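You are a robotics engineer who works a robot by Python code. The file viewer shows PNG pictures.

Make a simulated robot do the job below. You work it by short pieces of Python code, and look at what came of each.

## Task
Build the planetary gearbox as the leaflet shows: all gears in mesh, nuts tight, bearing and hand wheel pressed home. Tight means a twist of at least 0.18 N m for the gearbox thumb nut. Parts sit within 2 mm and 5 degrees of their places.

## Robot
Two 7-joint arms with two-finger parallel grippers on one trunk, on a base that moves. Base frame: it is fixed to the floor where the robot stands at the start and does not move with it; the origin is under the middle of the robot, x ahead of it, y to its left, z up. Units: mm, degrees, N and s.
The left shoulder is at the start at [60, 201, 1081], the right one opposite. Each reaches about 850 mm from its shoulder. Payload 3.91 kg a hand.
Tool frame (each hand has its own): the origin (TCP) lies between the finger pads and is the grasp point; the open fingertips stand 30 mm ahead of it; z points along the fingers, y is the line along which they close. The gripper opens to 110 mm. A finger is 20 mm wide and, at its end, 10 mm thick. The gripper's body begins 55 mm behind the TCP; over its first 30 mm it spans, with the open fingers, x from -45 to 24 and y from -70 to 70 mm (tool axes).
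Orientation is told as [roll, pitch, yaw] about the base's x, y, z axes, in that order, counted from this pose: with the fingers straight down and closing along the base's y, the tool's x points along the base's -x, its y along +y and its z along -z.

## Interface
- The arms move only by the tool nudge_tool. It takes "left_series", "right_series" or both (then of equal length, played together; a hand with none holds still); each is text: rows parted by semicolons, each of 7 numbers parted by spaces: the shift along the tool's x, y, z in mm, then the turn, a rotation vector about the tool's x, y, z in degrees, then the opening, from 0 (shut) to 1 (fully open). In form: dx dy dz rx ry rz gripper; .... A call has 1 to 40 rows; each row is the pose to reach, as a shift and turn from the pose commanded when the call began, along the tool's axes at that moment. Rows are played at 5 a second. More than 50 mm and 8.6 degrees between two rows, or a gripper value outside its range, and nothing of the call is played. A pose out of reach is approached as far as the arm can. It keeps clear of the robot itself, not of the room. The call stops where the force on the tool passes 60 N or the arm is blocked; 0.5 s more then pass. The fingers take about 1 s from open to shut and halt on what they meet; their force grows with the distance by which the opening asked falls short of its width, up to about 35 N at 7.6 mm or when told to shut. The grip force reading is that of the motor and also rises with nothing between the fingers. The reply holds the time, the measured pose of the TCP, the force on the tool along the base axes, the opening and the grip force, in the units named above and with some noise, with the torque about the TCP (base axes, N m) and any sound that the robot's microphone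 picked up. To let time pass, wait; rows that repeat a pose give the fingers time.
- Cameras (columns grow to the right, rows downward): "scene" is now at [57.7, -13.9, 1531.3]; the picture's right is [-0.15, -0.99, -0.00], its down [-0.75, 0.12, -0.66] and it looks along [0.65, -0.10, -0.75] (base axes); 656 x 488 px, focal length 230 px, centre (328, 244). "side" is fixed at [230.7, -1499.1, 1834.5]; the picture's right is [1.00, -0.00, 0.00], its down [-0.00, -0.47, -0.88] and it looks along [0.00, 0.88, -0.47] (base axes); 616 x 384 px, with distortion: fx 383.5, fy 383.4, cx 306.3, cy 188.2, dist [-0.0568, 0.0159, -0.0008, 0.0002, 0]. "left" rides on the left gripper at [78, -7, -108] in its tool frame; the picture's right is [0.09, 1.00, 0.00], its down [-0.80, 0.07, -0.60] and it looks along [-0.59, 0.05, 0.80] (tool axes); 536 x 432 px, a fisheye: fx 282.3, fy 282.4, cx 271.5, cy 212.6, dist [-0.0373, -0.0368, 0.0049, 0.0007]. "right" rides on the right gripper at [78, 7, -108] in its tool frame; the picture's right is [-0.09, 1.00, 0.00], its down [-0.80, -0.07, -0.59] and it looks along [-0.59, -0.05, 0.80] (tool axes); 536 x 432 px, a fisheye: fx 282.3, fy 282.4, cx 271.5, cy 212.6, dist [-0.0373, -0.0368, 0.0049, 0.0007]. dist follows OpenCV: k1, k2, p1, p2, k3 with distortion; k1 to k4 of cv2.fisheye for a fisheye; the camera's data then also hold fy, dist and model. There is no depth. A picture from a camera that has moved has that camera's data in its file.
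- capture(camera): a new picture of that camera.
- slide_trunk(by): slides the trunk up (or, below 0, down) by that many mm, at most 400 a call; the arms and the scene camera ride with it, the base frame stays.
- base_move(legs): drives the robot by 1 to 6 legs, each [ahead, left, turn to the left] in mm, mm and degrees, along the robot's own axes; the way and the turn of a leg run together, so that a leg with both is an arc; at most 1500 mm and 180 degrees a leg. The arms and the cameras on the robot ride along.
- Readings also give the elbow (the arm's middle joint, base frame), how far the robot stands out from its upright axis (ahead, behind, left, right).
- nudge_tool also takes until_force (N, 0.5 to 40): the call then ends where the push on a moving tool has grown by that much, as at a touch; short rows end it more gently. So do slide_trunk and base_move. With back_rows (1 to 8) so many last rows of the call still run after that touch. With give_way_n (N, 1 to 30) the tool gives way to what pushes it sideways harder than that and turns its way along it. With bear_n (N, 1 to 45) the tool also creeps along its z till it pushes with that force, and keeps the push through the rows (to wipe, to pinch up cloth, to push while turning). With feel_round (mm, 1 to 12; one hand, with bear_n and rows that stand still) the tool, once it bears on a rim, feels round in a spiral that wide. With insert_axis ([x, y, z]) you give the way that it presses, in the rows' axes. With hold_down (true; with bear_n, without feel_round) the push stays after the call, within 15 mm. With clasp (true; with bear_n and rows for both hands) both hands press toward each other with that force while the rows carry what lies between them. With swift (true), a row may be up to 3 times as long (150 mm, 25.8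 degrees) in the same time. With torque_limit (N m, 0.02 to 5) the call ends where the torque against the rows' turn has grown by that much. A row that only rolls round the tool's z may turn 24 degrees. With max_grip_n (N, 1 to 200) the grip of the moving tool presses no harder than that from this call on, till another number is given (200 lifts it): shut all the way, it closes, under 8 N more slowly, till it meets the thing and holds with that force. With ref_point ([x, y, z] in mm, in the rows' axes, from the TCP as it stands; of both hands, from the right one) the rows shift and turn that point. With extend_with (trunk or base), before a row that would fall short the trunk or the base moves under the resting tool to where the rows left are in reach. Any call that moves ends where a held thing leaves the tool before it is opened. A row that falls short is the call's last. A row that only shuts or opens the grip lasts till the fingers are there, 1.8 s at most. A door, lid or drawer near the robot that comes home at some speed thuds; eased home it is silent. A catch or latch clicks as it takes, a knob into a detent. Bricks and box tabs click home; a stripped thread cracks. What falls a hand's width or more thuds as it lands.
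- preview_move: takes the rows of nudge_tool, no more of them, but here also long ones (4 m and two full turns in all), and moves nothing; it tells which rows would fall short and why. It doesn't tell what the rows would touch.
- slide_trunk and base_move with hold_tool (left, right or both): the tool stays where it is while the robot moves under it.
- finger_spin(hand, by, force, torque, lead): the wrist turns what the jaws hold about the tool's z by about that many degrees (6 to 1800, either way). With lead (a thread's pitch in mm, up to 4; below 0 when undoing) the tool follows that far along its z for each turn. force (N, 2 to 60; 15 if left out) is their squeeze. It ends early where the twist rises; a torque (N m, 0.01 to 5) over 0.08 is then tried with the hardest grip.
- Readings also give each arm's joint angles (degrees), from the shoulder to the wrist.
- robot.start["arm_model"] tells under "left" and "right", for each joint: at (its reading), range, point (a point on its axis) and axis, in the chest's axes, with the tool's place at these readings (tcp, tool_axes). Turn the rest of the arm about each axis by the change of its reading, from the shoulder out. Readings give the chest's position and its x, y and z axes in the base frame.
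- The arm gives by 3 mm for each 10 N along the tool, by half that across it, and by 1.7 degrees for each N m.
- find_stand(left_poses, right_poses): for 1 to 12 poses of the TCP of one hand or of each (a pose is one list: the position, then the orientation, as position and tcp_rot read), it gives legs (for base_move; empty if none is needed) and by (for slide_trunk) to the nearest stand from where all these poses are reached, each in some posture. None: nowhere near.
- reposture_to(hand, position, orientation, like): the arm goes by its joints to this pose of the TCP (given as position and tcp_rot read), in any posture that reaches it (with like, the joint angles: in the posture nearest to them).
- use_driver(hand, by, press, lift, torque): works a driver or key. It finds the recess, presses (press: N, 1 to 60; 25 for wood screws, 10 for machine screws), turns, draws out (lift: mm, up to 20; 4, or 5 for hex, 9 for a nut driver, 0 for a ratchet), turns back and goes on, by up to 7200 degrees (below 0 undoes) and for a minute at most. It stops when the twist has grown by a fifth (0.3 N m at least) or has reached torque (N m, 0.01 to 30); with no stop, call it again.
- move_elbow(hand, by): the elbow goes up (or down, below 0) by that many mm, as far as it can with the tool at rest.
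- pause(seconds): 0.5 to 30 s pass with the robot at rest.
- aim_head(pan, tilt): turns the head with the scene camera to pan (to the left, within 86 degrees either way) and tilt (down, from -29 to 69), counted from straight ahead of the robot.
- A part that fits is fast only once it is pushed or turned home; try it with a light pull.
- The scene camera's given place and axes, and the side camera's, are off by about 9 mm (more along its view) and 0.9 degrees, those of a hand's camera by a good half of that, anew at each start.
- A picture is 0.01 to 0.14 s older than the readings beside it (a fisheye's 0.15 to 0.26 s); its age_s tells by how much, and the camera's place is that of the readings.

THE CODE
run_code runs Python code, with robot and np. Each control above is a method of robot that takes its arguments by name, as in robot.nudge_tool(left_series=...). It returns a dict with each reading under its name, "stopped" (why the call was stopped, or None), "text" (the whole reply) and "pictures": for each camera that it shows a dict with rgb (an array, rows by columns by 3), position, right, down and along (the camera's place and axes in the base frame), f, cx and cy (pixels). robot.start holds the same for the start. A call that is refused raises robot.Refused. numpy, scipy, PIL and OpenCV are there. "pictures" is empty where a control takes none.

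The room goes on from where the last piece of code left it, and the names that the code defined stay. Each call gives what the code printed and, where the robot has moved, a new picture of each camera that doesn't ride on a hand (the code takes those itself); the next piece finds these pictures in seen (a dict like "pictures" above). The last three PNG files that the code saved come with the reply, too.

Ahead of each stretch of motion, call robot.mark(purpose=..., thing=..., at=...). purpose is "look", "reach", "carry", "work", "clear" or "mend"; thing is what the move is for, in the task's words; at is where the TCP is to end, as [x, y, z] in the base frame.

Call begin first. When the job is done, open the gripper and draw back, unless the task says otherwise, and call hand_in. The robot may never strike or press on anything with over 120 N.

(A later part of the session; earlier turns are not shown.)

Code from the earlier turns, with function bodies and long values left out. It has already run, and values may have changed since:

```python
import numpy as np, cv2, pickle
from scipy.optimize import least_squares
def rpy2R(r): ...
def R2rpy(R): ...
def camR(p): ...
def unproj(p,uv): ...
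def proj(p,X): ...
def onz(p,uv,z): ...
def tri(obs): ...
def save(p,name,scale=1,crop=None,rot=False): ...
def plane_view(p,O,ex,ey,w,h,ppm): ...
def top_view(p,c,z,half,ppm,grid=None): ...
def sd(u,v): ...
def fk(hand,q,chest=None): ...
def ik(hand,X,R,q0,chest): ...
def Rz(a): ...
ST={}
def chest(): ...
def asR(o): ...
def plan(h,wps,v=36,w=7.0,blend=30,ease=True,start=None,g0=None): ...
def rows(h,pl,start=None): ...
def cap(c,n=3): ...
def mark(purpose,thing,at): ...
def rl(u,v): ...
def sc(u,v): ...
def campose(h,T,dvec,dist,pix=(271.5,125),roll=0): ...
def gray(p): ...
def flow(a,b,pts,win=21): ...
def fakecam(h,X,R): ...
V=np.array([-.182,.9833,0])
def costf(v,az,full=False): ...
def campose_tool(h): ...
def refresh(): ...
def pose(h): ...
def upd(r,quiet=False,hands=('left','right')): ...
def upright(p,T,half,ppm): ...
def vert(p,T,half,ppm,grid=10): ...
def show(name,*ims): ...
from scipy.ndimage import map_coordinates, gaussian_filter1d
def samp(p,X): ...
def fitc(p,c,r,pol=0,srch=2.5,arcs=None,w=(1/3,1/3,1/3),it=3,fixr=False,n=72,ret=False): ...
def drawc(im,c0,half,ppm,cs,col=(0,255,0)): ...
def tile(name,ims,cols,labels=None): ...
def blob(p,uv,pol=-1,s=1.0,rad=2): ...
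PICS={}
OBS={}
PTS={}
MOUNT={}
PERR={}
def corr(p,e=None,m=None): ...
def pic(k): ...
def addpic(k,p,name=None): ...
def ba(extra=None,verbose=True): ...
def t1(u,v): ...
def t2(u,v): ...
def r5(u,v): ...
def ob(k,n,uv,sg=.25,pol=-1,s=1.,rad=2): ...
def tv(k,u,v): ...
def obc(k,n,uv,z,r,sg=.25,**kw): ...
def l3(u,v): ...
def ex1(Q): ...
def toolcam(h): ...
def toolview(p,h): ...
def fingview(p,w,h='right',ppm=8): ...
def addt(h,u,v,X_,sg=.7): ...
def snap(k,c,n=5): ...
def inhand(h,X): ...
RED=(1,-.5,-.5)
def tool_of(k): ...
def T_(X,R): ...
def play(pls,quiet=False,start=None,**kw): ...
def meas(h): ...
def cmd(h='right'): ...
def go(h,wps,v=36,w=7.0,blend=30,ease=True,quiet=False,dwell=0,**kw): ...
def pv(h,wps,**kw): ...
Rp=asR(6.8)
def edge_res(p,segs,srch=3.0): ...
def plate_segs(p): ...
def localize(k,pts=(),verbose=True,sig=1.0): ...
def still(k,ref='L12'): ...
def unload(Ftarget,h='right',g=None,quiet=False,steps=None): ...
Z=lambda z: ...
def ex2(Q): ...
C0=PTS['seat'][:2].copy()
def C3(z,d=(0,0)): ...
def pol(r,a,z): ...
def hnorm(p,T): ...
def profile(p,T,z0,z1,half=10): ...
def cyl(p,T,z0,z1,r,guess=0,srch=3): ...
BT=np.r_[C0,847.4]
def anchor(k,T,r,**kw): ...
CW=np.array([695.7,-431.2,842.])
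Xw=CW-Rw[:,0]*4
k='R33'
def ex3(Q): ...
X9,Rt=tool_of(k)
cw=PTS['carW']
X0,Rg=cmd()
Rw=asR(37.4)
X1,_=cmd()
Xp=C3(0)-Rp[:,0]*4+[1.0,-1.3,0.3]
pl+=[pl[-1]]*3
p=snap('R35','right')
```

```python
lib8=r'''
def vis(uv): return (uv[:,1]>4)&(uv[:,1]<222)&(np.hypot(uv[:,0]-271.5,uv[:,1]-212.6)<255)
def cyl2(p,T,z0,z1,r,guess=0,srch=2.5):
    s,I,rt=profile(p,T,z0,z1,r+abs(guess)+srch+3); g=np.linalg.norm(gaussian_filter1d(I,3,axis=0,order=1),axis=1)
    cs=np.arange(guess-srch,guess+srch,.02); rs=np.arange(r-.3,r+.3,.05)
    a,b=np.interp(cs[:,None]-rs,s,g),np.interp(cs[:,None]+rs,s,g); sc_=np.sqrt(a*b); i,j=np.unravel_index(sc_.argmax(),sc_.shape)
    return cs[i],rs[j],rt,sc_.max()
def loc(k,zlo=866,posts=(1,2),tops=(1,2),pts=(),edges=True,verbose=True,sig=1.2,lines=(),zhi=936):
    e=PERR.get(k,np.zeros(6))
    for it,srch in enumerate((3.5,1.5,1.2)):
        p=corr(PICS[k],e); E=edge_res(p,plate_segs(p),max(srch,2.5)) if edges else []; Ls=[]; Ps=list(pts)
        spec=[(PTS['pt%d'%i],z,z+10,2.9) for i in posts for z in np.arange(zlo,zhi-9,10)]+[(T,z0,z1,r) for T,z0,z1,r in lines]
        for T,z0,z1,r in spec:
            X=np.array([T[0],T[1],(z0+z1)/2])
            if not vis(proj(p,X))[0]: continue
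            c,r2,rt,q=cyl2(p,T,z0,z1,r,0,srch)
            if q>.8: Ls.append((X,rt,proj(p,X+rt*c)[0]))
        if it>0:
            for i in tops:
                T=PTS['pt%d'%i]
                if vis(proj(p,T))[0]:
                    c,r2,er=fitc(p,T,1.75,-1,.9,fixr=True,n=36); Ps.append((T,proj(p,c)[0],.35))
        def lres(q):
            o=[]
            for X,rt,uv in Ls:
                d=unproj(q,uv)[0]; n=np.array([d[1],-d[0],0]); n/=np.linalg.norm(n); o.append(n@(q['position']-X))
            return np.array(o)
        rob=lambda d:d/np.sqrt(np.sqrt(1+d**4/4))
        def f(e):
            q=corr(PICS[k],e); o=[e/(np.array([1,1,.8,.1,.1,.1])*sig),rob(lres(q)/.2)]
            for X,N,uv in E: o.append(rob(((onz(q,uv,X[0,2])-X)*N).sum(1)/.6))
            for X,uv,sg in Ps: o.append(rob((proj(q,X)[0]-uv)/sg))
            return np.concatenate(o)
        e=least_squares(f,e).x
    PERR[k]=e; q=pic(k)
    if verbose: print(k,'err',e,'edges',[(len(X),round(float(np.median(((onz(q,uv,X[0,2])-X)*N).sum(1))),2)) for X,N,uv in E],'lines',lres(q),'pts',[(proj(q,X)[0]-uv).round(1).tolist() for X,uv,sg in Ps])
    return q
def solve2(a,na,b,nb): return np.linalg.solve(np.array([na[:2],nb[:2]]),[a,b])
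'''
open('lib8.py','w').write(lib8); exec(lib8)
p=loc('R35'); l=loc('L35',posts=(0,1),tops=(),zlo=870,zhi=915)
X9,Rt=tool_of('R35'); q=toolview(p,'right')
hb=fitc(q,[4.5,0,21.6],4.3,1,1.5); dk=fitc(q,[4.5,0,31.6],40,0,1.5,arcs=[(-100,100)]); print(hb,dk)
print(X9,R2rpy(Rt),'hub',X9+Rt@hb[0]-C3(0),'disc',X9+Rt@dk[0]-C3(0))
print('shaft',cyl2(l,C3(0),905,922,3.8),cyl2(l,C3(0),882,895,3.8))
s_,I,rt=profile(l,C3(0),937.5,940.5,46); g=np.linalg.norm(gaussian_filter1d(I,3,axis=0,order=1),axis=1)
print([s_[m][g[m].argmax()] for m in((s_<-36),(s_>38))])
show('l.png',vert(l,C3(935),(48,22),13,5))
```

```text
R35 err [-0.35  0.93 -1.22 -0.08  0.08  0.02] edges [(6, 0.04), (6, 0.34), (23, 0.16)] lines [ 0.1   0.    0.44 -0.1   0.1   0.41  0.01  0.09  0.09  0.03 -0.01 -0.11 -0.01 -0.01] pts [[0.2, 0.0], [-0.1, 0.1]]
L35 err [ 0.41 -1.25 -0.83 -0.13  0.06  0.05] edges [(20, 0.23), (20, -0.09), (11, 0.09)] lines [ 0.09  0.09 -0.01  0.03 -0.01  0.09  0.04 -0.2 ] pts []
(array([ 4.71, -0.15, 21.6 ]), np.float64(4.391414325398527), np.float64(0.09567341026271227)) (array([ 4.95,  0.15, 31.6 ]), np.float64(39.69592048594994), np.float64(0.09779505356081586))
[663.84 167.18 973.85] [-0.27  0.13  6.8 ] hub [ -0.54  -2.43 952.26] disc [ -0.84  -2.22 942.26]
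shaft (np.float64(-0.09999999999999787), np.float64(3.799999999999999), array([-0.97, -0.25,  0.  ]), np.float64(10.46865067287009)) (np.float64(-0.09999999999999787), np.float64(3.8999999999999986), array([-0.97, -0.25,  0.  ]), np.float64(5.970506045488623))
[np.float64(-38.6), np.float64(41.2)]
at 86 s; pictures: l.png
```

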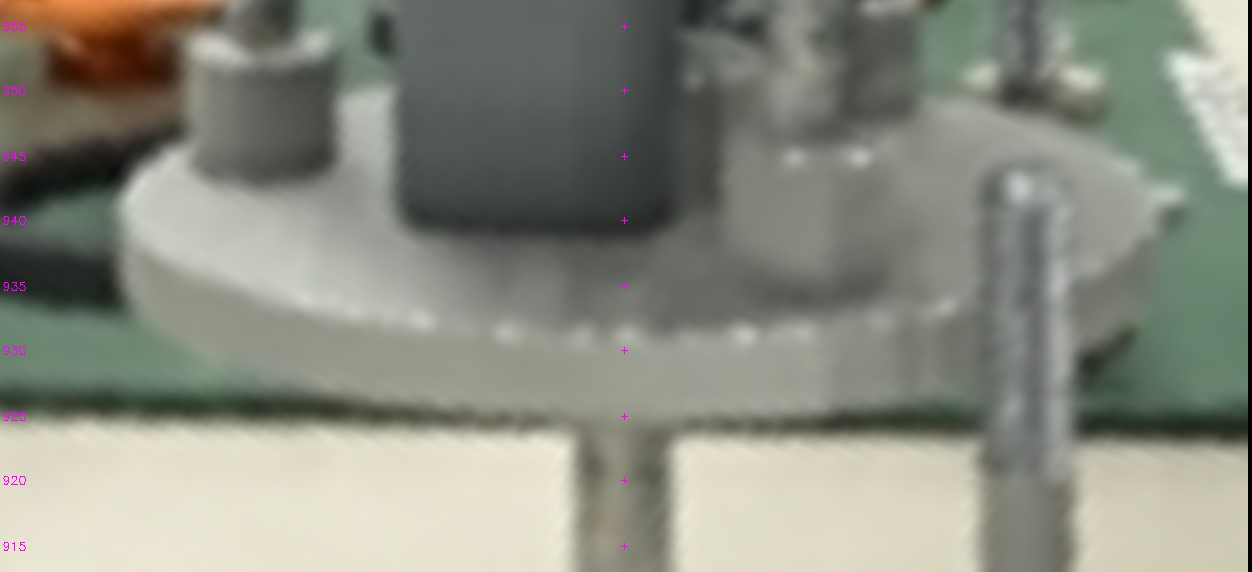

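```python
X0,Rg=cmd(); X1=X0+[0.8,2.3,0]
ds=[1.5,4,7,10,14]+list(np.arange(19,86,5))+[88,91,94]
play({'right':[(X1-[0,0,d],Rg,0) for d in ds]},until_force=5)
p=snap('R36','right'); l=snap('L36','left')
save(p,'r.png',2.5,(0,0,536,280),rot=True); show('l.png',vert(still('L36','L35'),(C0[0],C0[1],895),(70,75),6,5))
```

```text
t 91.3 stopped: stopped in row 22 (right hand): the force on the tool changed by as much as was asked; the commanded pose now lies on the row's line, as far along as the tool got
  right read [663.8, 169.6, 884.3] [0.0, 0.2, 6.7] cam [663.56 168.76 884.08] [-0.19  0.03  6.76] 
    F [-0.4, 0.1, 0.2] T [-0.02, -0.03, -0.01] open 19.0 gf 35.4 q [-46.4, 83.1, 3.7, 44.1, -18.2, 69.0, 59.9]
  | right joints allow a turn about the tool's z of: [120.0, -240.0]
  | stopped in row 22 (right hand): the force on the tool changed by as much as was asked; the commanded pose now lies on the row's line, as far along as the tool got
  cmd [663.68 169.18 884.19] [0.  0.  6.8] rows 22
at 91 s; pictures: scene, side, r.png, l.png
```

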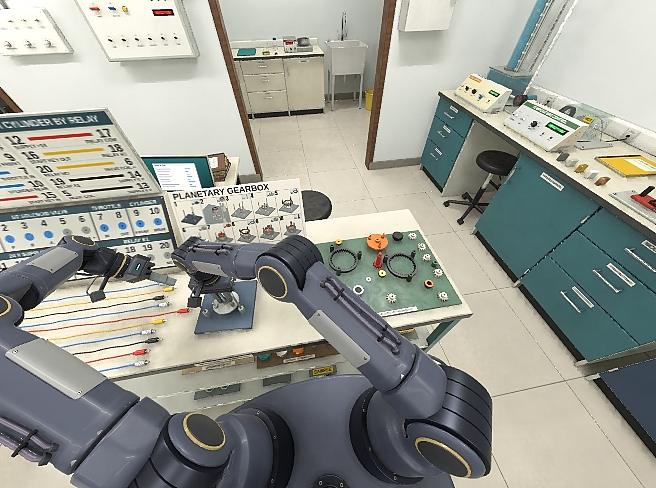

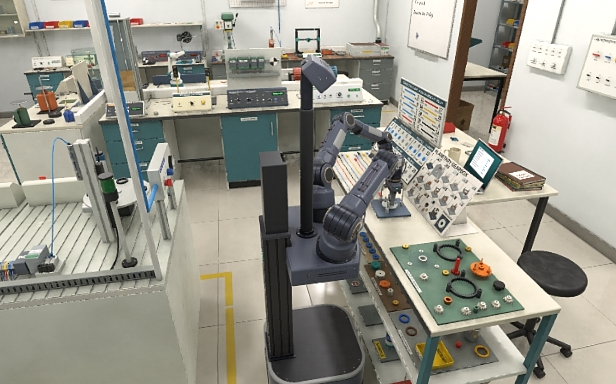

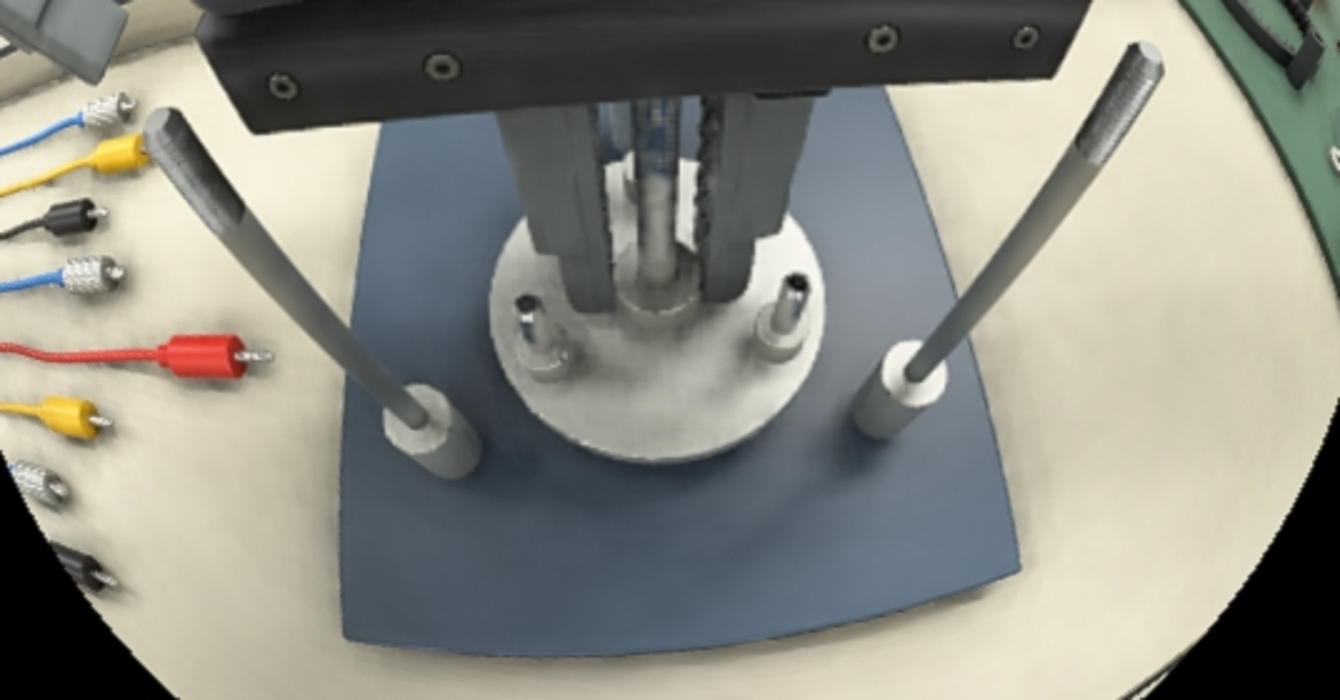

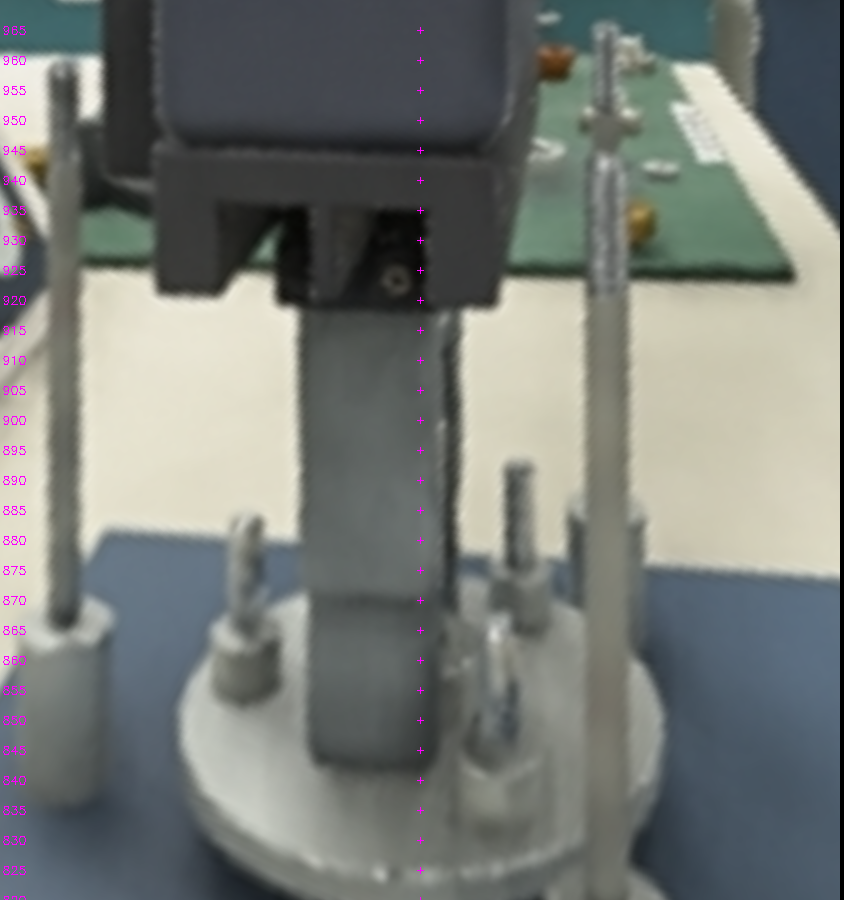

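```python
def ringinfo(names):
    Q=np.array([PTS[n] for n in names]); c=Q.mean(0); a=np.degrees(np.arctan2(Q[:,1]-c[1],Q[:,0]-c[0]))
    return c,np.degrees(np.angle(np.exp(3j*np.radians(a)).mean()))/3
cA,aA=ringinfo(('rA1','rA2','rA3')); print(cA,aA,ringinfo(('rB1','rB2','rB3')),ringinfo(('pt0','pt1','pt2')))
def uvec(a): return np.array([np.cos(np.radians(a)),np.sin(np.radians(a)),0])
az=aA-60; Ra=asR(az+90); Xa=np.r_[cA[:2],0]+uvec(az)*48.3
X0,Rg=cmd()
def leave(X0,Rg,w,wps,n=3,**kw):
    return [(X0,Rg,w/110)]*n+plan('right',wps,start=(X0,Rg),g0=w/110,**kw)
pl=leave(X0,Rg,28,[(np.r_[X0[:2],1012],Rg,28),(Xa+[-25,10,975],Ra,None),(Xa+[0,0,930],Ra,None),(Xa+[0,0,861],Ra,None)],v=42,blend=30)
pl+=[pl[-1]]*3
mark('reach','the first ring gear',Xa+[0,0,859.5])
play({'right':pl})
p=snap('R37','right'); l=snap('L37','left')
save(p,'r.png',2.5,(0,0,536,280),rot=True); show('l.png',vert(still('L37','L35'),(C0[0],C0[1],885),(70,60),6,5))
```

```text
[ 844.48 -208.4   863.91] 43.21055852363159 (array([ 823.28, -422.25,  863.85]), np.float64(-48.26395582032075)) (array([659.81, 168.78, 958.08]), np.float64(6.90711968565656))
t 96.6 stopped: None
  right read [891.0, -223.4, 861.0] [0.0, 0.3, 73.3] cam [ 891.55 -222.79  860.49] [-0.2   0.18 73.17] 
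    F [-0.5, -0.5, 0.1] T [-0.05, 0.0, 0.03] open 27.9 gf 0.1 q [2.6, 61.3, 9.9, 65.9, -34.3, 59.1, -40.9]
  | left_mean force: [0.51, -0.27, 0.15]
  | right_mean force: [0.24, 0.19, -0.5]
  | right joints allow a turn about the tool's z of: [250.0, -140.0]
  cmd [ 890.72 -222.35  861.  ] [ 0.    0.   73.21] rows 24
at 97 s; pictures: scene, side, r.png, l.png
```

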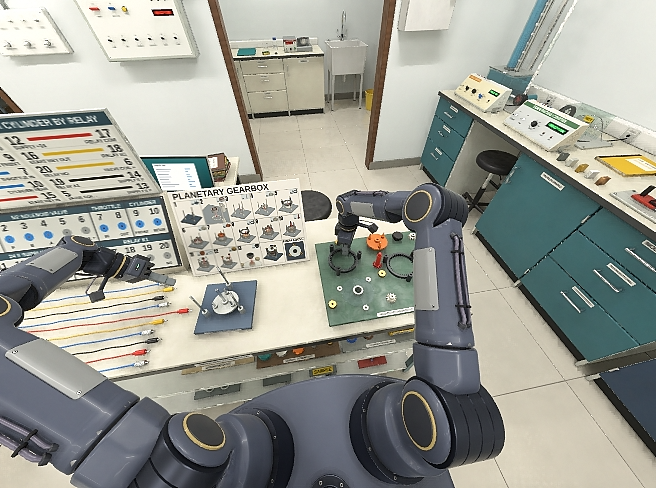

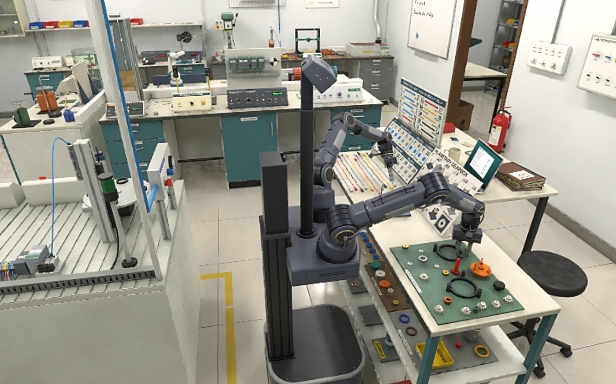

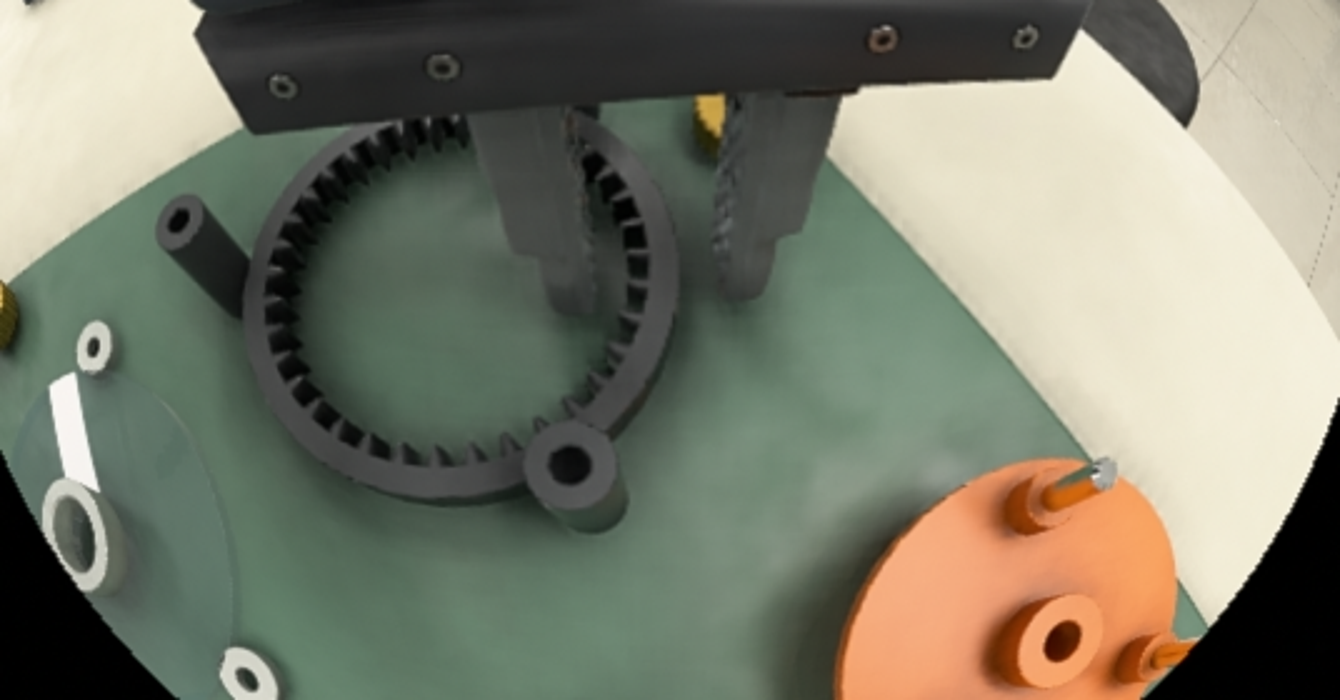

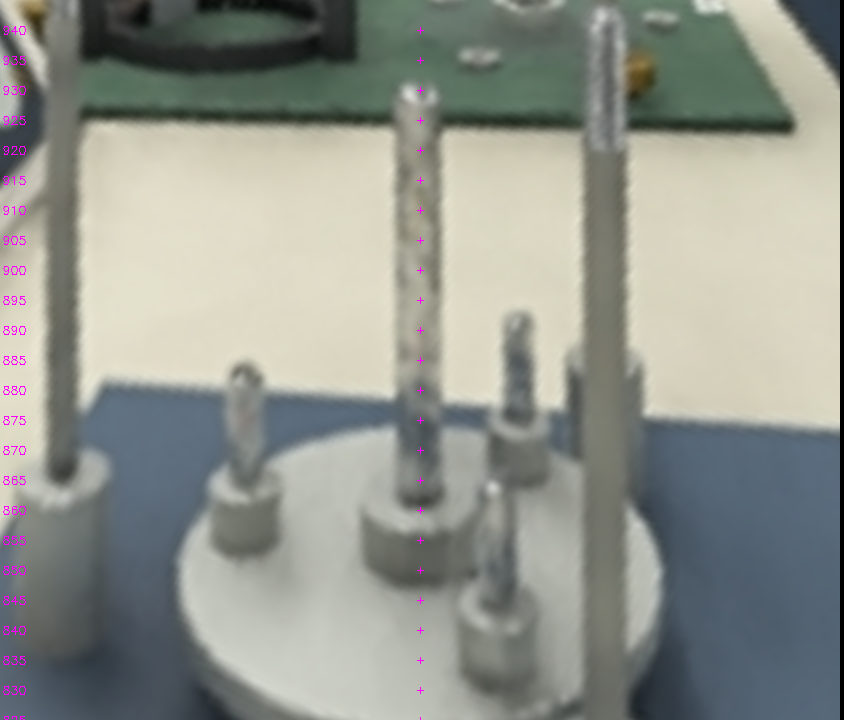

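```python
k='R37'
print(obc(k,'rA2',r5(570,464),863.9,3.5,sg=.2,pol=1,srch=1.5),obc(k,'rA3',r5(179,220),863.9,3.4,sg=.25,pol=1,srch=1.5),obc(k,'carO',r5(1063,640),863.6,4.3,sg=.2,pol=1,srch=1.5))
ob(k,'earA',r5(93,346),.3,s=1.5); ob(k,'earB',r5(248,680),.3,s=2)
ob('R30','carO',r5(204,78),.5,s=1.2)
ba(ex3,verbose=0); print(MOUNT['right'],PERR[k],PTS['carO'],PTS['rA2'],PTS['seat'])
X9,Rt=tool_of(k); cA,aA=ringinfo(('rA1','rA2','rA3')); print(X9,R2rpy(Rt),'centre in hand',Rt.T@(cA-X9),aA)
p=pic(k); co=PTS['carO']
for z in (851,853,855): print(z,fitc(p,[co[0],co[1],z],40,0,2.5,arcs=[(-10,60)],fixr=True))
print('ring outer',fitc(p,np.r_[cA[:2],838.8],54.6,0,1.2,arcs=[(-40,20),(110,150),(180,230)]))
show('t1.png',top_view(p,cA,838.8,72,6,grid=10),top_view(p,co,863.6,50,5,grid=10))
```

```text
(array([ 858.82, -267.72,  863.9 ]), 3.45, 0.07) (array([ 785.87, -189.95,  863.9 ]), 3.39, 0.09) (array([ 921.19, -339.4 ,  863.6 ]), 4.3, 0.04)
[-1.31  5.28 -6.85 -0.17 -0.13  0.28] [-0.3  -0.73  0.29 -0.04 -0.   -0.02] [ 921.03 -340.47  863.7 ] [ 858.5  -268.47  863.94] [659.66 168.83 838.97]
[ 891.28 -223.62  860.73] [-0.21  0.22 73.15] centre in hand [-1.07 49.25 -3.36] 43.18522774876675
851 (array([ 922.73, -341.19,  851.  ]), 40, np.float64(0.11493968168153945))
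853 (array([ 921.17, -340.76,  853.  ]), 40, np.float64(0.16134684741507832))
855 (array([ 919.56, -340.33,  855.  ]), 40, np.float64(0.10036439957836724))
ring outer (array([ 844.39, -208.22,  838.8 ]), np.float64(54.39076368525353), np.float64(0.1403009833330664))
at 97 s; pictures: t1.png
```

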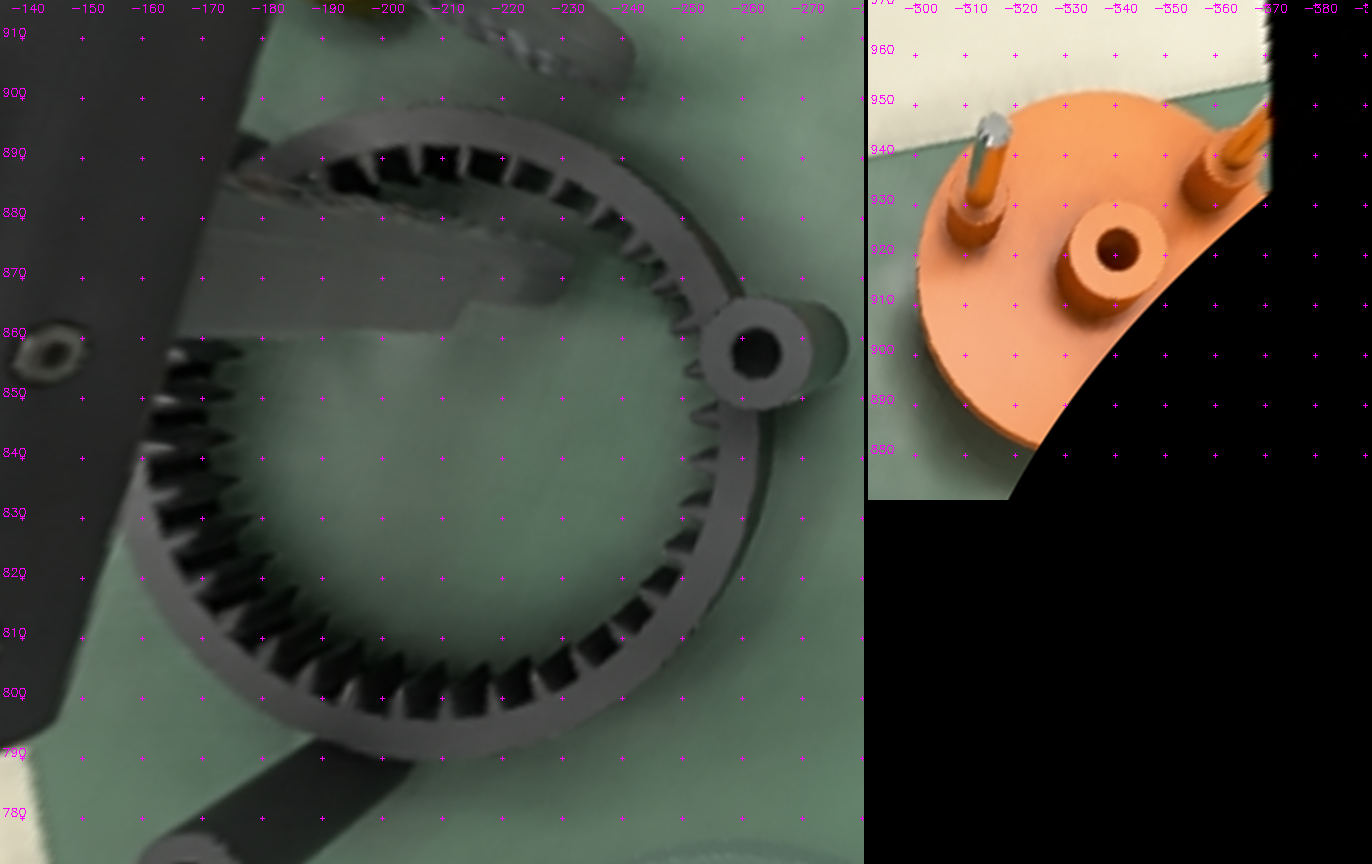

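```python
X0,Rg=cmd(); X1=X0+Rg@[-1.0,0.9,1.0]
play({'right':[(X1,Rg,22/110),(X1,Rg,0),(X1,Rg,0)]})
def ring_inhand(k,zt,verbose=True):
    q=toolview(PICS[k],'right')
    a=fitc(q,[53.5,17.4,zt],3.45,1,2.5); b=fitc(q,[0,110.1,zt],3.45,1,2.5); o=fitc(q,[0,48.3,zt+25.1],54.4,0,2,arcs=[(-75,-50),(25,80),(105,140)])
    if verbose: print(a,b,o,'lug distance',np.linalg.norm(a[0]-b[0]))
    return a[0],b[0],o[0]
p=snap('R38','right'); a,b,o=ring_inhand('R38',-4.3)
```

```text
t 97.7 stopped: None
  right read [891.5, -221.9, 859.5] [0.0, 0.4, 73.3] cam [ 891.32 -221.97  860.66] [-0.26  0.27 73.23] 
    F [0.9, -0.7, -0.7] T [-0.03, -0.04, 0.02] open 11.4 gf 35.2 q [2.4, 61.5, 9.9, 65.7, -34.3, 59.1, -40.8]
  | left_mean force: [0.06, 0.27, -0.45]
  | right_mean force: [-0.03, 0.5, 0.41]
  | right joints allow a turn about the tool's z of: [250.0, -140.0]
  cmd [ 890.15 -221.13  860.  ] [ 0.    0.   73.21] rows 3
(array([54.  , 17.41, -4.3 ]), np.float64(3.512776300322701), np.float64(0.05889570027711079)) (array([  0.66, 109.67,  -4.3 ]), np.float64(3.22664429672091), np.float64(0.1163955723916506)) (array([ 0.11, 48.08, 20.8 ]), np.float64(54.48951460397016), np.float64(0.08468096568436807)) lug distance 106.5698364458868
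at 98 s; pictures: scene, side
```

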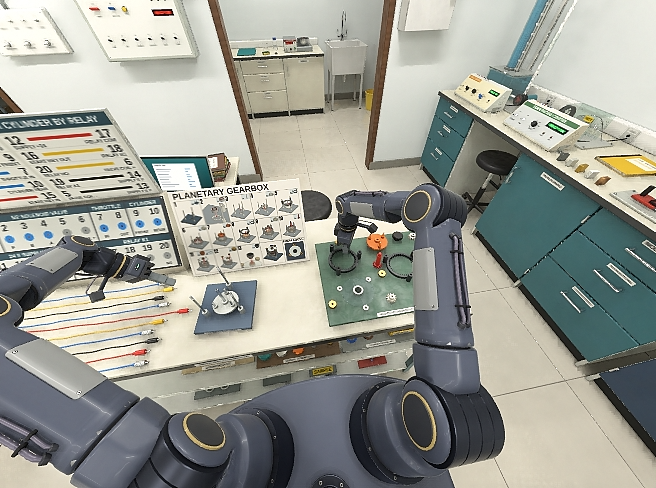

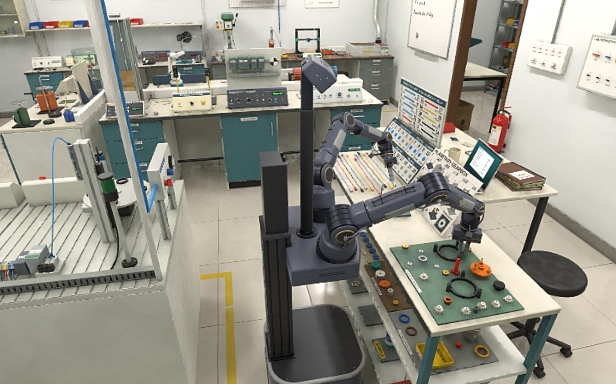

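```python
X1,Rg=cmd(); Rr=asR(36.8); Xr=C3(0)-Rr@[0.3,48.2,0]+[0.9,0.5,0.3]
mark('carry','the first ring gear onto the three posts',Xr+[0,0,894])
pl=[(X1+[0,0,d],Rg,0) for d in(10,35)]
pl+=plan('right',[(X1+[-15,10,100],Rg,None),(Xr+[25,-110,1020],Rr,None),(Xr+[0,0,1018],Rr,None),(Xr+[0,0,998],Rr,None)],v=38,blend=20,start=(X1+[0,0,35],Rg))
pl+=[pl[-1]]*3
play({'right':pl})
p=snap('R39','right'); l=snap('L39','left')
save(p,'r.png',2.5,(0,0,536,280),rot=True); show('l.png',vert(still('L39','L35'),(C0[0],C0[1],960),(80,45),8,5))
```

```text
t 101.8 stopped: None
  right read [690.4, 131.0, 997.8] [0.0, 0.1, 36.8] cam [690.84 131.74 998.48] [-0.19 -0.04 36.78] 
    F [0.8, -0.5, -0.7] T [-0.01, 0.02, 0.02] open 11.4 gf 35.4 q [-43.2, 70.4, 8.4, 46.5, -21.8, 79.4, 27.8]
  | left_mean force: [0.31, -0.37, -0.04]
  | right_mean force: [0.32, 0.44, -0.98]
  | right joints allow a turn about the tool's z of: [160.0, -210.0]
  cmd [689.7  130.89 998.3 ] [ 0.   0.  36.8] rows 20
at 102 s; pictures: scene, side, r.png, l.png
```

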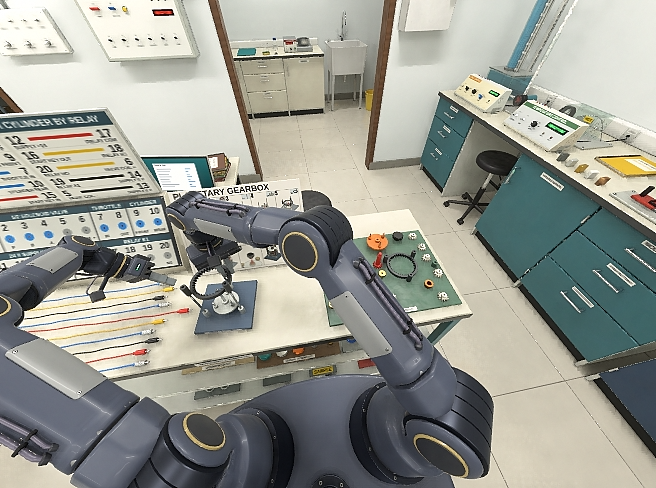

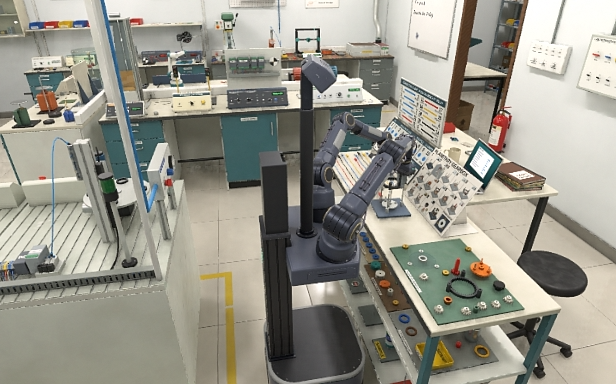

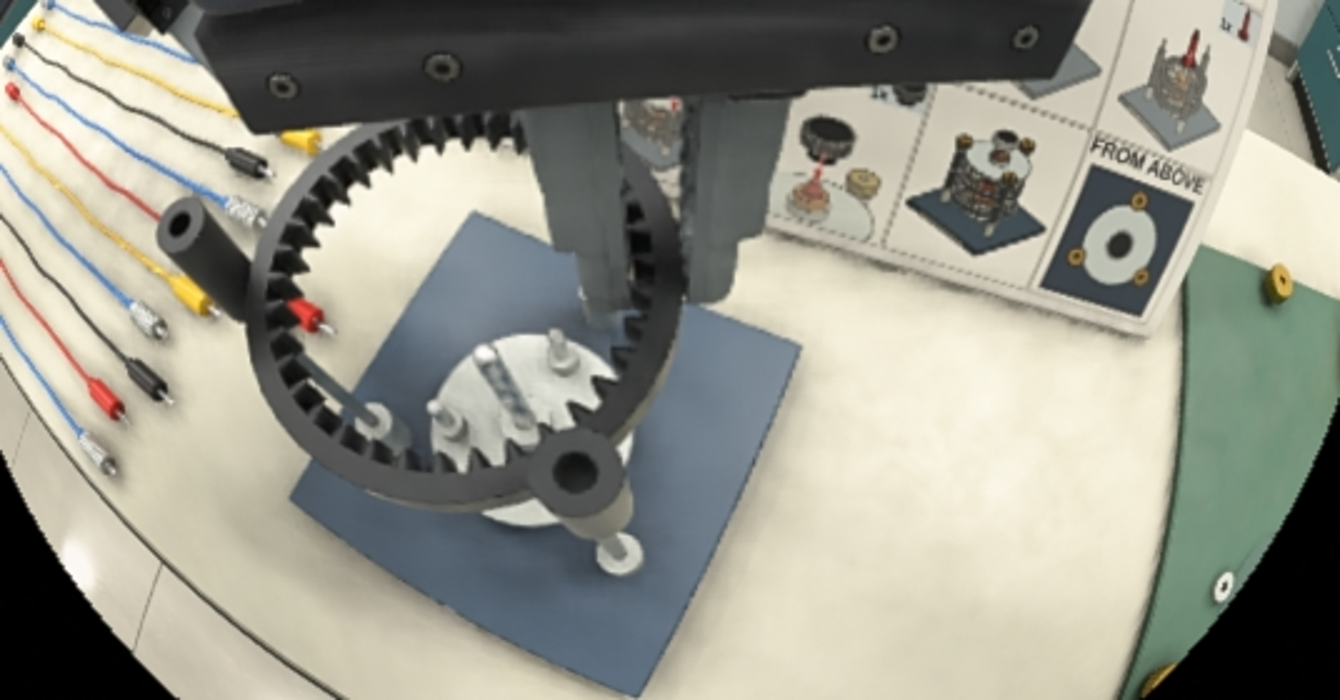

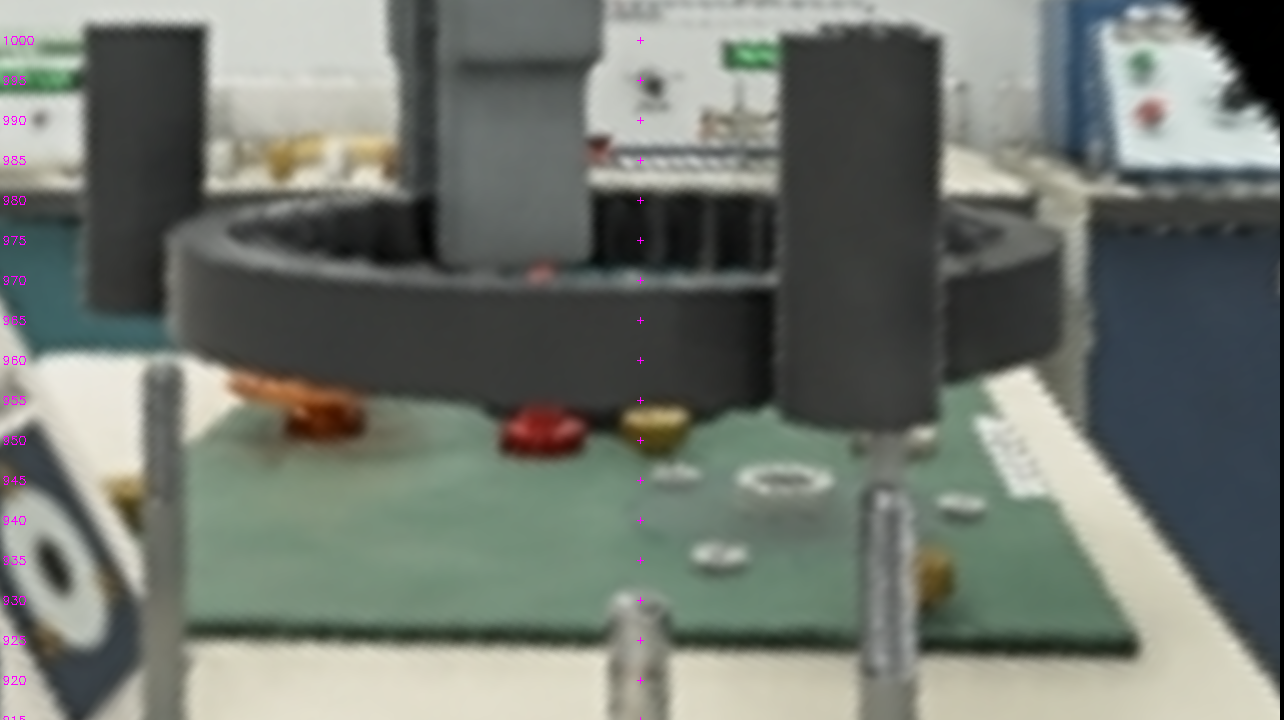

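```python
k='R39'; pts=[]
for n,arcs in(('sp1',[(150,330)]),('sp2',[(140,350)])):
    c,r_,e=fitc(pic(k),PTS[n],7.8,-1,3,arcs=arcs,fixr=True); pts.append((PTS[n],proj(pic(k),c)[0],.3))
for n,uv in dict(cFL=(475,211),cFR=(802,345),cNL=(289,497),cNR=(638,697)).items(): pts.append((PTS[n],r5(*uv),.4))
pts.append((PTS['earA'],blob(PICS[k],r5(1224,586),-1,1),.5)); pts.append((PTS['nut3'],blob(PICS[k],r5(1280,281),-1,1),.7))
p=loc(k,posts=(),tops=(),pts=pts,lines=[(C3(0),880,900,3.8),(C3(0),900,920,3.8),(PTS['pt1'],868,885,2.9)])
l=loc('L39',posts=(0,1),tops=(),zlo=870,zhi=935,lines=[(C3(0),890,905,3.8),(C3(0),905,920,3.8)])
a,b,o=ring_inhand(k,-4.0)
X9,Rt=tool_of(k); print(X9,R2rpy(Rt))
print('lug2-post2',X9+Rt@a-PTS['pt2'],'lug1-post1',X9+Rt@b-PTS['pt1'],'centre',X9+Rt@o-C3(0))
for i in(0,1):
    for z0,z1 in((968,972),(982,990),(990,998)): print(i,z0,cyl2(l,PTS['pt%d'%i],z0,z1,7.6,0,4)[:3])
    print(' post',cyl2(l,PTS['pt%d'%i],940,954,2.8)[:2])
s_,I,rt=profile(l,C3(0),966,972,62); g=np.linalg.norm(gaussian_filter1d(I,3,axis=0,order=1),axis=1); print([s_[m][g[m].argmax()] for m in((s_<-55),(s_>48))])
```

```text
R39 err [ 0.72 -0.69 -0.41 -0.07  0.1  -0.02] edges [(12, 0.19), (2, 0.52), (1, 0.45), (19, 0.01)] lines [-0.09 -0.05 -0.08] pts [[0.1, -0.0], [-0.2, -0.0], [1.3, 0.1], [0.0, -0.0], [0.2, -0.2], [0.1, -0.2], [-0.2, 0.0], [-0.1, 0.1]]
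L39 err [ 0.47 -1.16 -0.65 -0.12  0.08  0.03] edges [(20, 0.15), (17, -0.11), (11, 0.06)] lines [ 0.07  0.07  0.01  0.05  0.11 -0.43  0.67  0.01  0.01 -1.19  0.07  0.02 -0.15 -0.09] pts []
(array([53.96, 17.47, -4.  ]), np.float64(3.607721654961391), np.float64(0.07522384156403458)) (array([  0.26, 109.98,  -4.  ]), np.float64(3.4016205355694593), np.float64(0.12912022894349257)) (array([ 0.25, 48.26, 21.1 ]), np.float64(54.527182134685305), np.float64(0.0749172114180906)) lug distance 106.96338503571627
[691.36 130.9  997.89] [-0.19  0.09 36.76]
lug2-post2 [ 2.13  0.59 43.79] lug1-post1 [ 2.63  0.64 43.42] centre [  2.6    0.54 976.64]
0 968 (np.float64(-4.0), np.float64(7.3), array([-0.88, -0.47,  0.  ]))
0 982 (np.float64(-2.2999999999999985), np.float64(7.599999999999999), array([-0.88, -0.47,  0.  ]))
0 990 (np.float64(-2.2999999999999985), np.float64(7.699999999999998), array([-0.88, -0.47,  0.  ]))
 post (np.float64(-0.09999999999999787), np.float64(2.5))
1 968 (np.float64(-3.2999999999999994), np.float64(7.599999999999999), array([-0.99, -0.12,  0.  ]))
1 982 (np.float64(-2.5399999999999987), np.float64(7.549999999999999), array([-0.99, -0.12,  0.  ]))
1 990 (np.float64(-2.639999999999999), np.float64(7.749999999999998), array([-0.99, -0.12,  0.  ]))
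 post (np.float64(-0.09999999999999787), np.float64(2.799999999999999))
[np.float64(-59.3), np.float64(53.0)]
at 102 s; pictures: none, as the robot has not moved
```

```python
def shifted(d,dyaw=0,about=None):
    X0,Rg=cmd(); c=X0 if about is None else np.r_[about[:2],X0[2]]
    return c+Rz(dyaw)@(X0-c)+np.r_[d[:2],0],Rz(dyaw)@Rg
X1,R1=shifted([-2.4,-.55],0.22,C0)
ds=[1,3,5.5,8,11,15]+list(np.arange(20,101,5))+[103,106,109]
play({'right':[(X1-[0,0,d],R1,0) for d in ds]},until_force=6)
p=snap('R40','right'); l=snap('L40','left')
save(p,'r.png',2.5,(0,0,536,280),rot=True); show('l.png',vert(still('L40','L39'),(C0[0],C0[1],895),(80,75),6,5))
```

```text
t 107.7 stopped: stopped in row 26 (right hand): the force on the tool changed by as much as was asked; the commanded pose now lies on the row's line, as far along as the tool got
  right read [687.8, 131.6, 893.9] [0.0, 0.2, 36.8] cam [688.79 130.13 895.49] [-0.14  0.02 36.92] 
    F [0.0, -0.4, 0.4] T [-0.05, 0.01, -0.01] open 11.4 gf 34.4 q [-41.2, 77.3, 6.6, 52.3, -22.8, 66.6, 29.2]
  | right joints allow a turn about the tool's z of: [160.0, -210.0]
  | stopped in row 26 (right hand): the force on the tool changed by as much as was asked; the commanded pose now lies on the row's line, as far along as the tool got
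  cmd [688.29 130.86 894.69] [ 0.    0.   37.02] rows 26
at 108 s; pictures: scene, side, r.png, l.png
```

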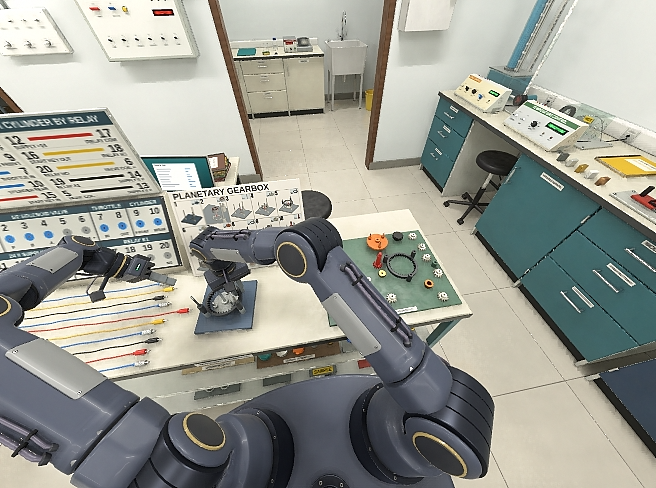

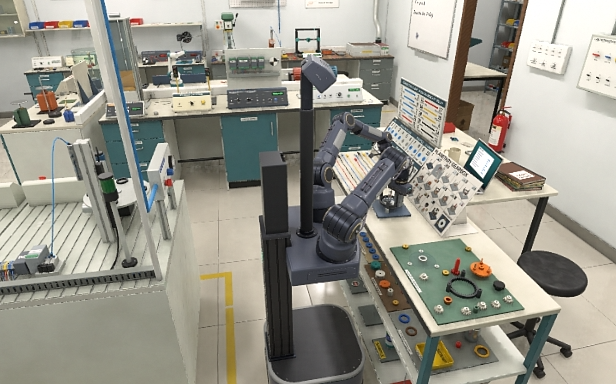

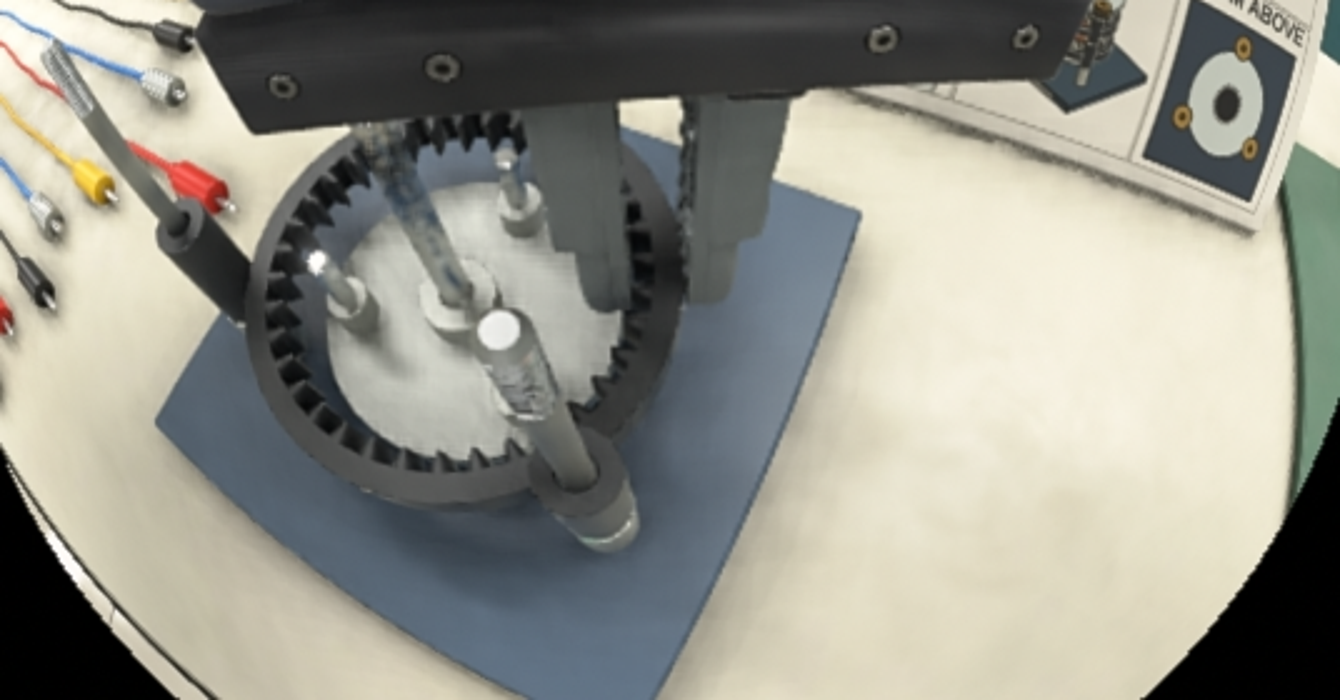

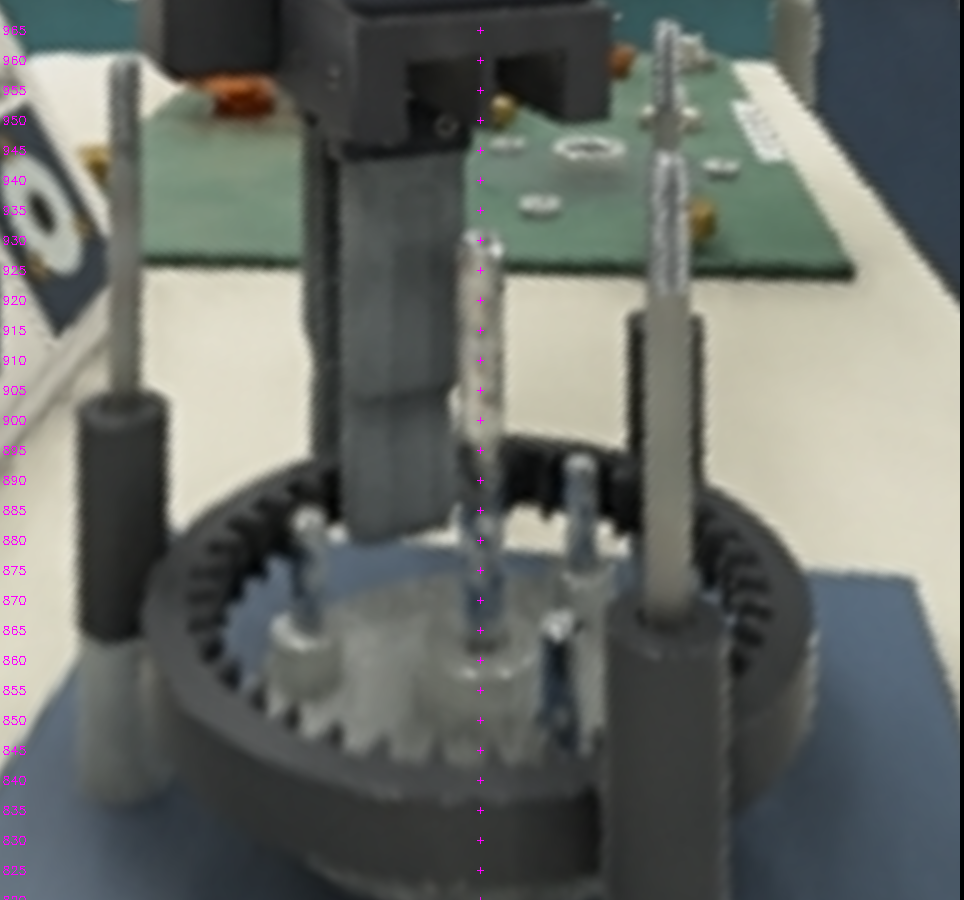

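```python
def phase(p,c,r0,r1,N,arcs=None,sign=1,w=(1/3,1/3,1/3)):
    """azimuth (mod 360/N) at which the brightness on the ring r0..r1 about c peaks"""
    P_=360/N; out=[]
    for lo,hi in (arcs or [(0,360)]):
        n=max(1,int((hi-lo)//P_)); a=lo+np.arange(n*24)*P_/24; rr=np.linspace(r0,r1,5)
        X=np.array(c,float)+rr[:,None,None]*np.stack([np.cos(np.radians(a)),np.sin(np.radians(a)),0*a],1)[None]
        I=sign*(samp(p,X)@np.array(w)).mean(0); I=I-np.polyval(np.polyfit(a-a.mean(),I,1),a-a.mean()); out.append((I*np.exp(1j*N*np.radians(a))).mean())
    out=np.array(out); return round(float(np.degrees(np.angle(out.sum()))/N%P_),2),(np.degrees(np.angle(out))/N%P_).round(1),np.abs(out).round(1)
p=pic('R39'); X9,Rt=tool_of('R39'); c=X9+Rt@o
print('ring teeth in hover',phase(p,c,46.3,47.3,36,[(130,170),(170,210),(210,240),(275,315),(70,110),(110,150)]), 'lug az',np.degrees(np.arctan2(*(Rt@(a-o))[1::-1])))
pA=pic('R5'); print('ring A on mat',phase(pA,np.r_[cA[:2],838.8],46.3,47.3,36,[(-60,0),(70,130),(130,190),(190,250)]),aA)
cB,aB=ringinfo(('rB1','rB2','rB3')); print('ring B on mat',phase(pic('R30'),np.r_[cB[:2],838.8],46.3,47.3,36,[(-30,30),(30,90),(90,150),(210,270)]),aB)
p=loc('R40',zlo=905,posts=(1,),tops=(2,),pts=[(PTS['cFR'],r5(862,212),.5),(PTS['cNL'],r5(155,423),.5)])
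l=loc('L40',posts=(0,1),tops=(),zlo=905,zhi=935,lines=[(C3(0),890,905,3.8),(C3(0),905,920,3.8)])
for az_ in(6.8,126.8,246.8): print(az_,cyl2(l,pol(30,az_,0),866,878,2.6)[:3])
for n,ks in(('pl1',('R33','R4')),('pl2',('R33','R4')),('pl3',('R30','R4','R33')),('pl4',('R30',))):
    for k in ks: print(n,k,phase(pic(k),np.r_[PTS[n][:2],835],14,16,12,[(0,90),(90,180),(180,270),(270,360)]))
show('t1.png',top_view(pic('R40'),C0,873.1,60,6,grid=10),top_view(pic('R39'),c,c[2],60,6,grid=10))
```

```text
ring teeth in hover (6.29, array([7.1, 6.6, 3. , 6.3, 6.7, 7. ]), array([13.4, 14.4, 24.6,  4.6, 19.5, 16. ])) lug az -113.4588848939641
ring A on mat (3.14, array([3.3, 3.2, 3.1, 3.1]), array([ 7. , 12.4, 12.5, 15.3])) 43.18522774876675
ring B on mat (1.79, array([1.8, 1.6, 1.8, 4.8]), array([16.6, 15.2, 17.8,  1.7])) -48.265431010071076
R40 err [ 0.27  0.89 -0.63  0.07 -0.02 -0.14] edges [(6, 0.11), (3, -0.02), (3, 0.43), (11, 0.05)] lines [-0.06  0.14] pts [[-0.3, -0.1], [0.1, 0.5], [-1.3, -1.2]]
L40 err [ 0.54 -0.83 -1.04 -0.09  0.06  0.03] edges [(18, 0.25), (8, -0.12), (11, 0.07)] lines [ 0.04 -0.53  0.17  0.03 -0.    0.   -1.19 -0.08] pts []
6.8 (np.float64(1.8000000000000043), np.float64(2.3000000000000003), array([-0.93, -0.36,  0.  ]))
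126.8 (np.float64(2.220446049250313e-15), np.float64(2.599999999999999), array([-0.98, -0.19,  0.  ]))
246.8 (np.float64(2.480000000000004), np.float64(2.8499999999999983), array([-0.98, -0.18,  0.  ]))
pl1 R33 (29.06, array([ 3. , 26.4, 28.8,  1.5]), array([ 9.6, 21.6, 19.8, 11.3]))
pl1 R4 (29.47, array([27.9, 29.7, 29.9, 30. ]), array([18.1, 22.8, 19.6, 24.8]))
pl2 R33 (29.86, array([26.2,  0.6,  1.9,  1. ]), array([27.2, 30. , 24.6, 19.2]))
pl2 R4 (29.78, array([27.1, 29.8,  2.6, 29.3]), array([18. , 20.7, 18.4, 13.2]))
pl3 R30 (15.24, array([12.9, 14.8, 16.8, 16.7]), array([29.8, 30.9, 27.1, 27.8]))
pl3 R4 (14.43, array([12.1, 13.9, 18.8, 14. ]), array([12.7, 15.1, 10.2,  7. ]))
pl3 R33 (15.2, array([10.3, 14.2, 17.7, 19.6]), array([20.9, 22.1, 17.5, 17.3]))
pl4 R30 (25.13, array([21.9, 24.4, 25.6, 28.6]), array([13.1, 10.1, 14.9, 12.6]))
at 108 s; pictures: t1.png
```

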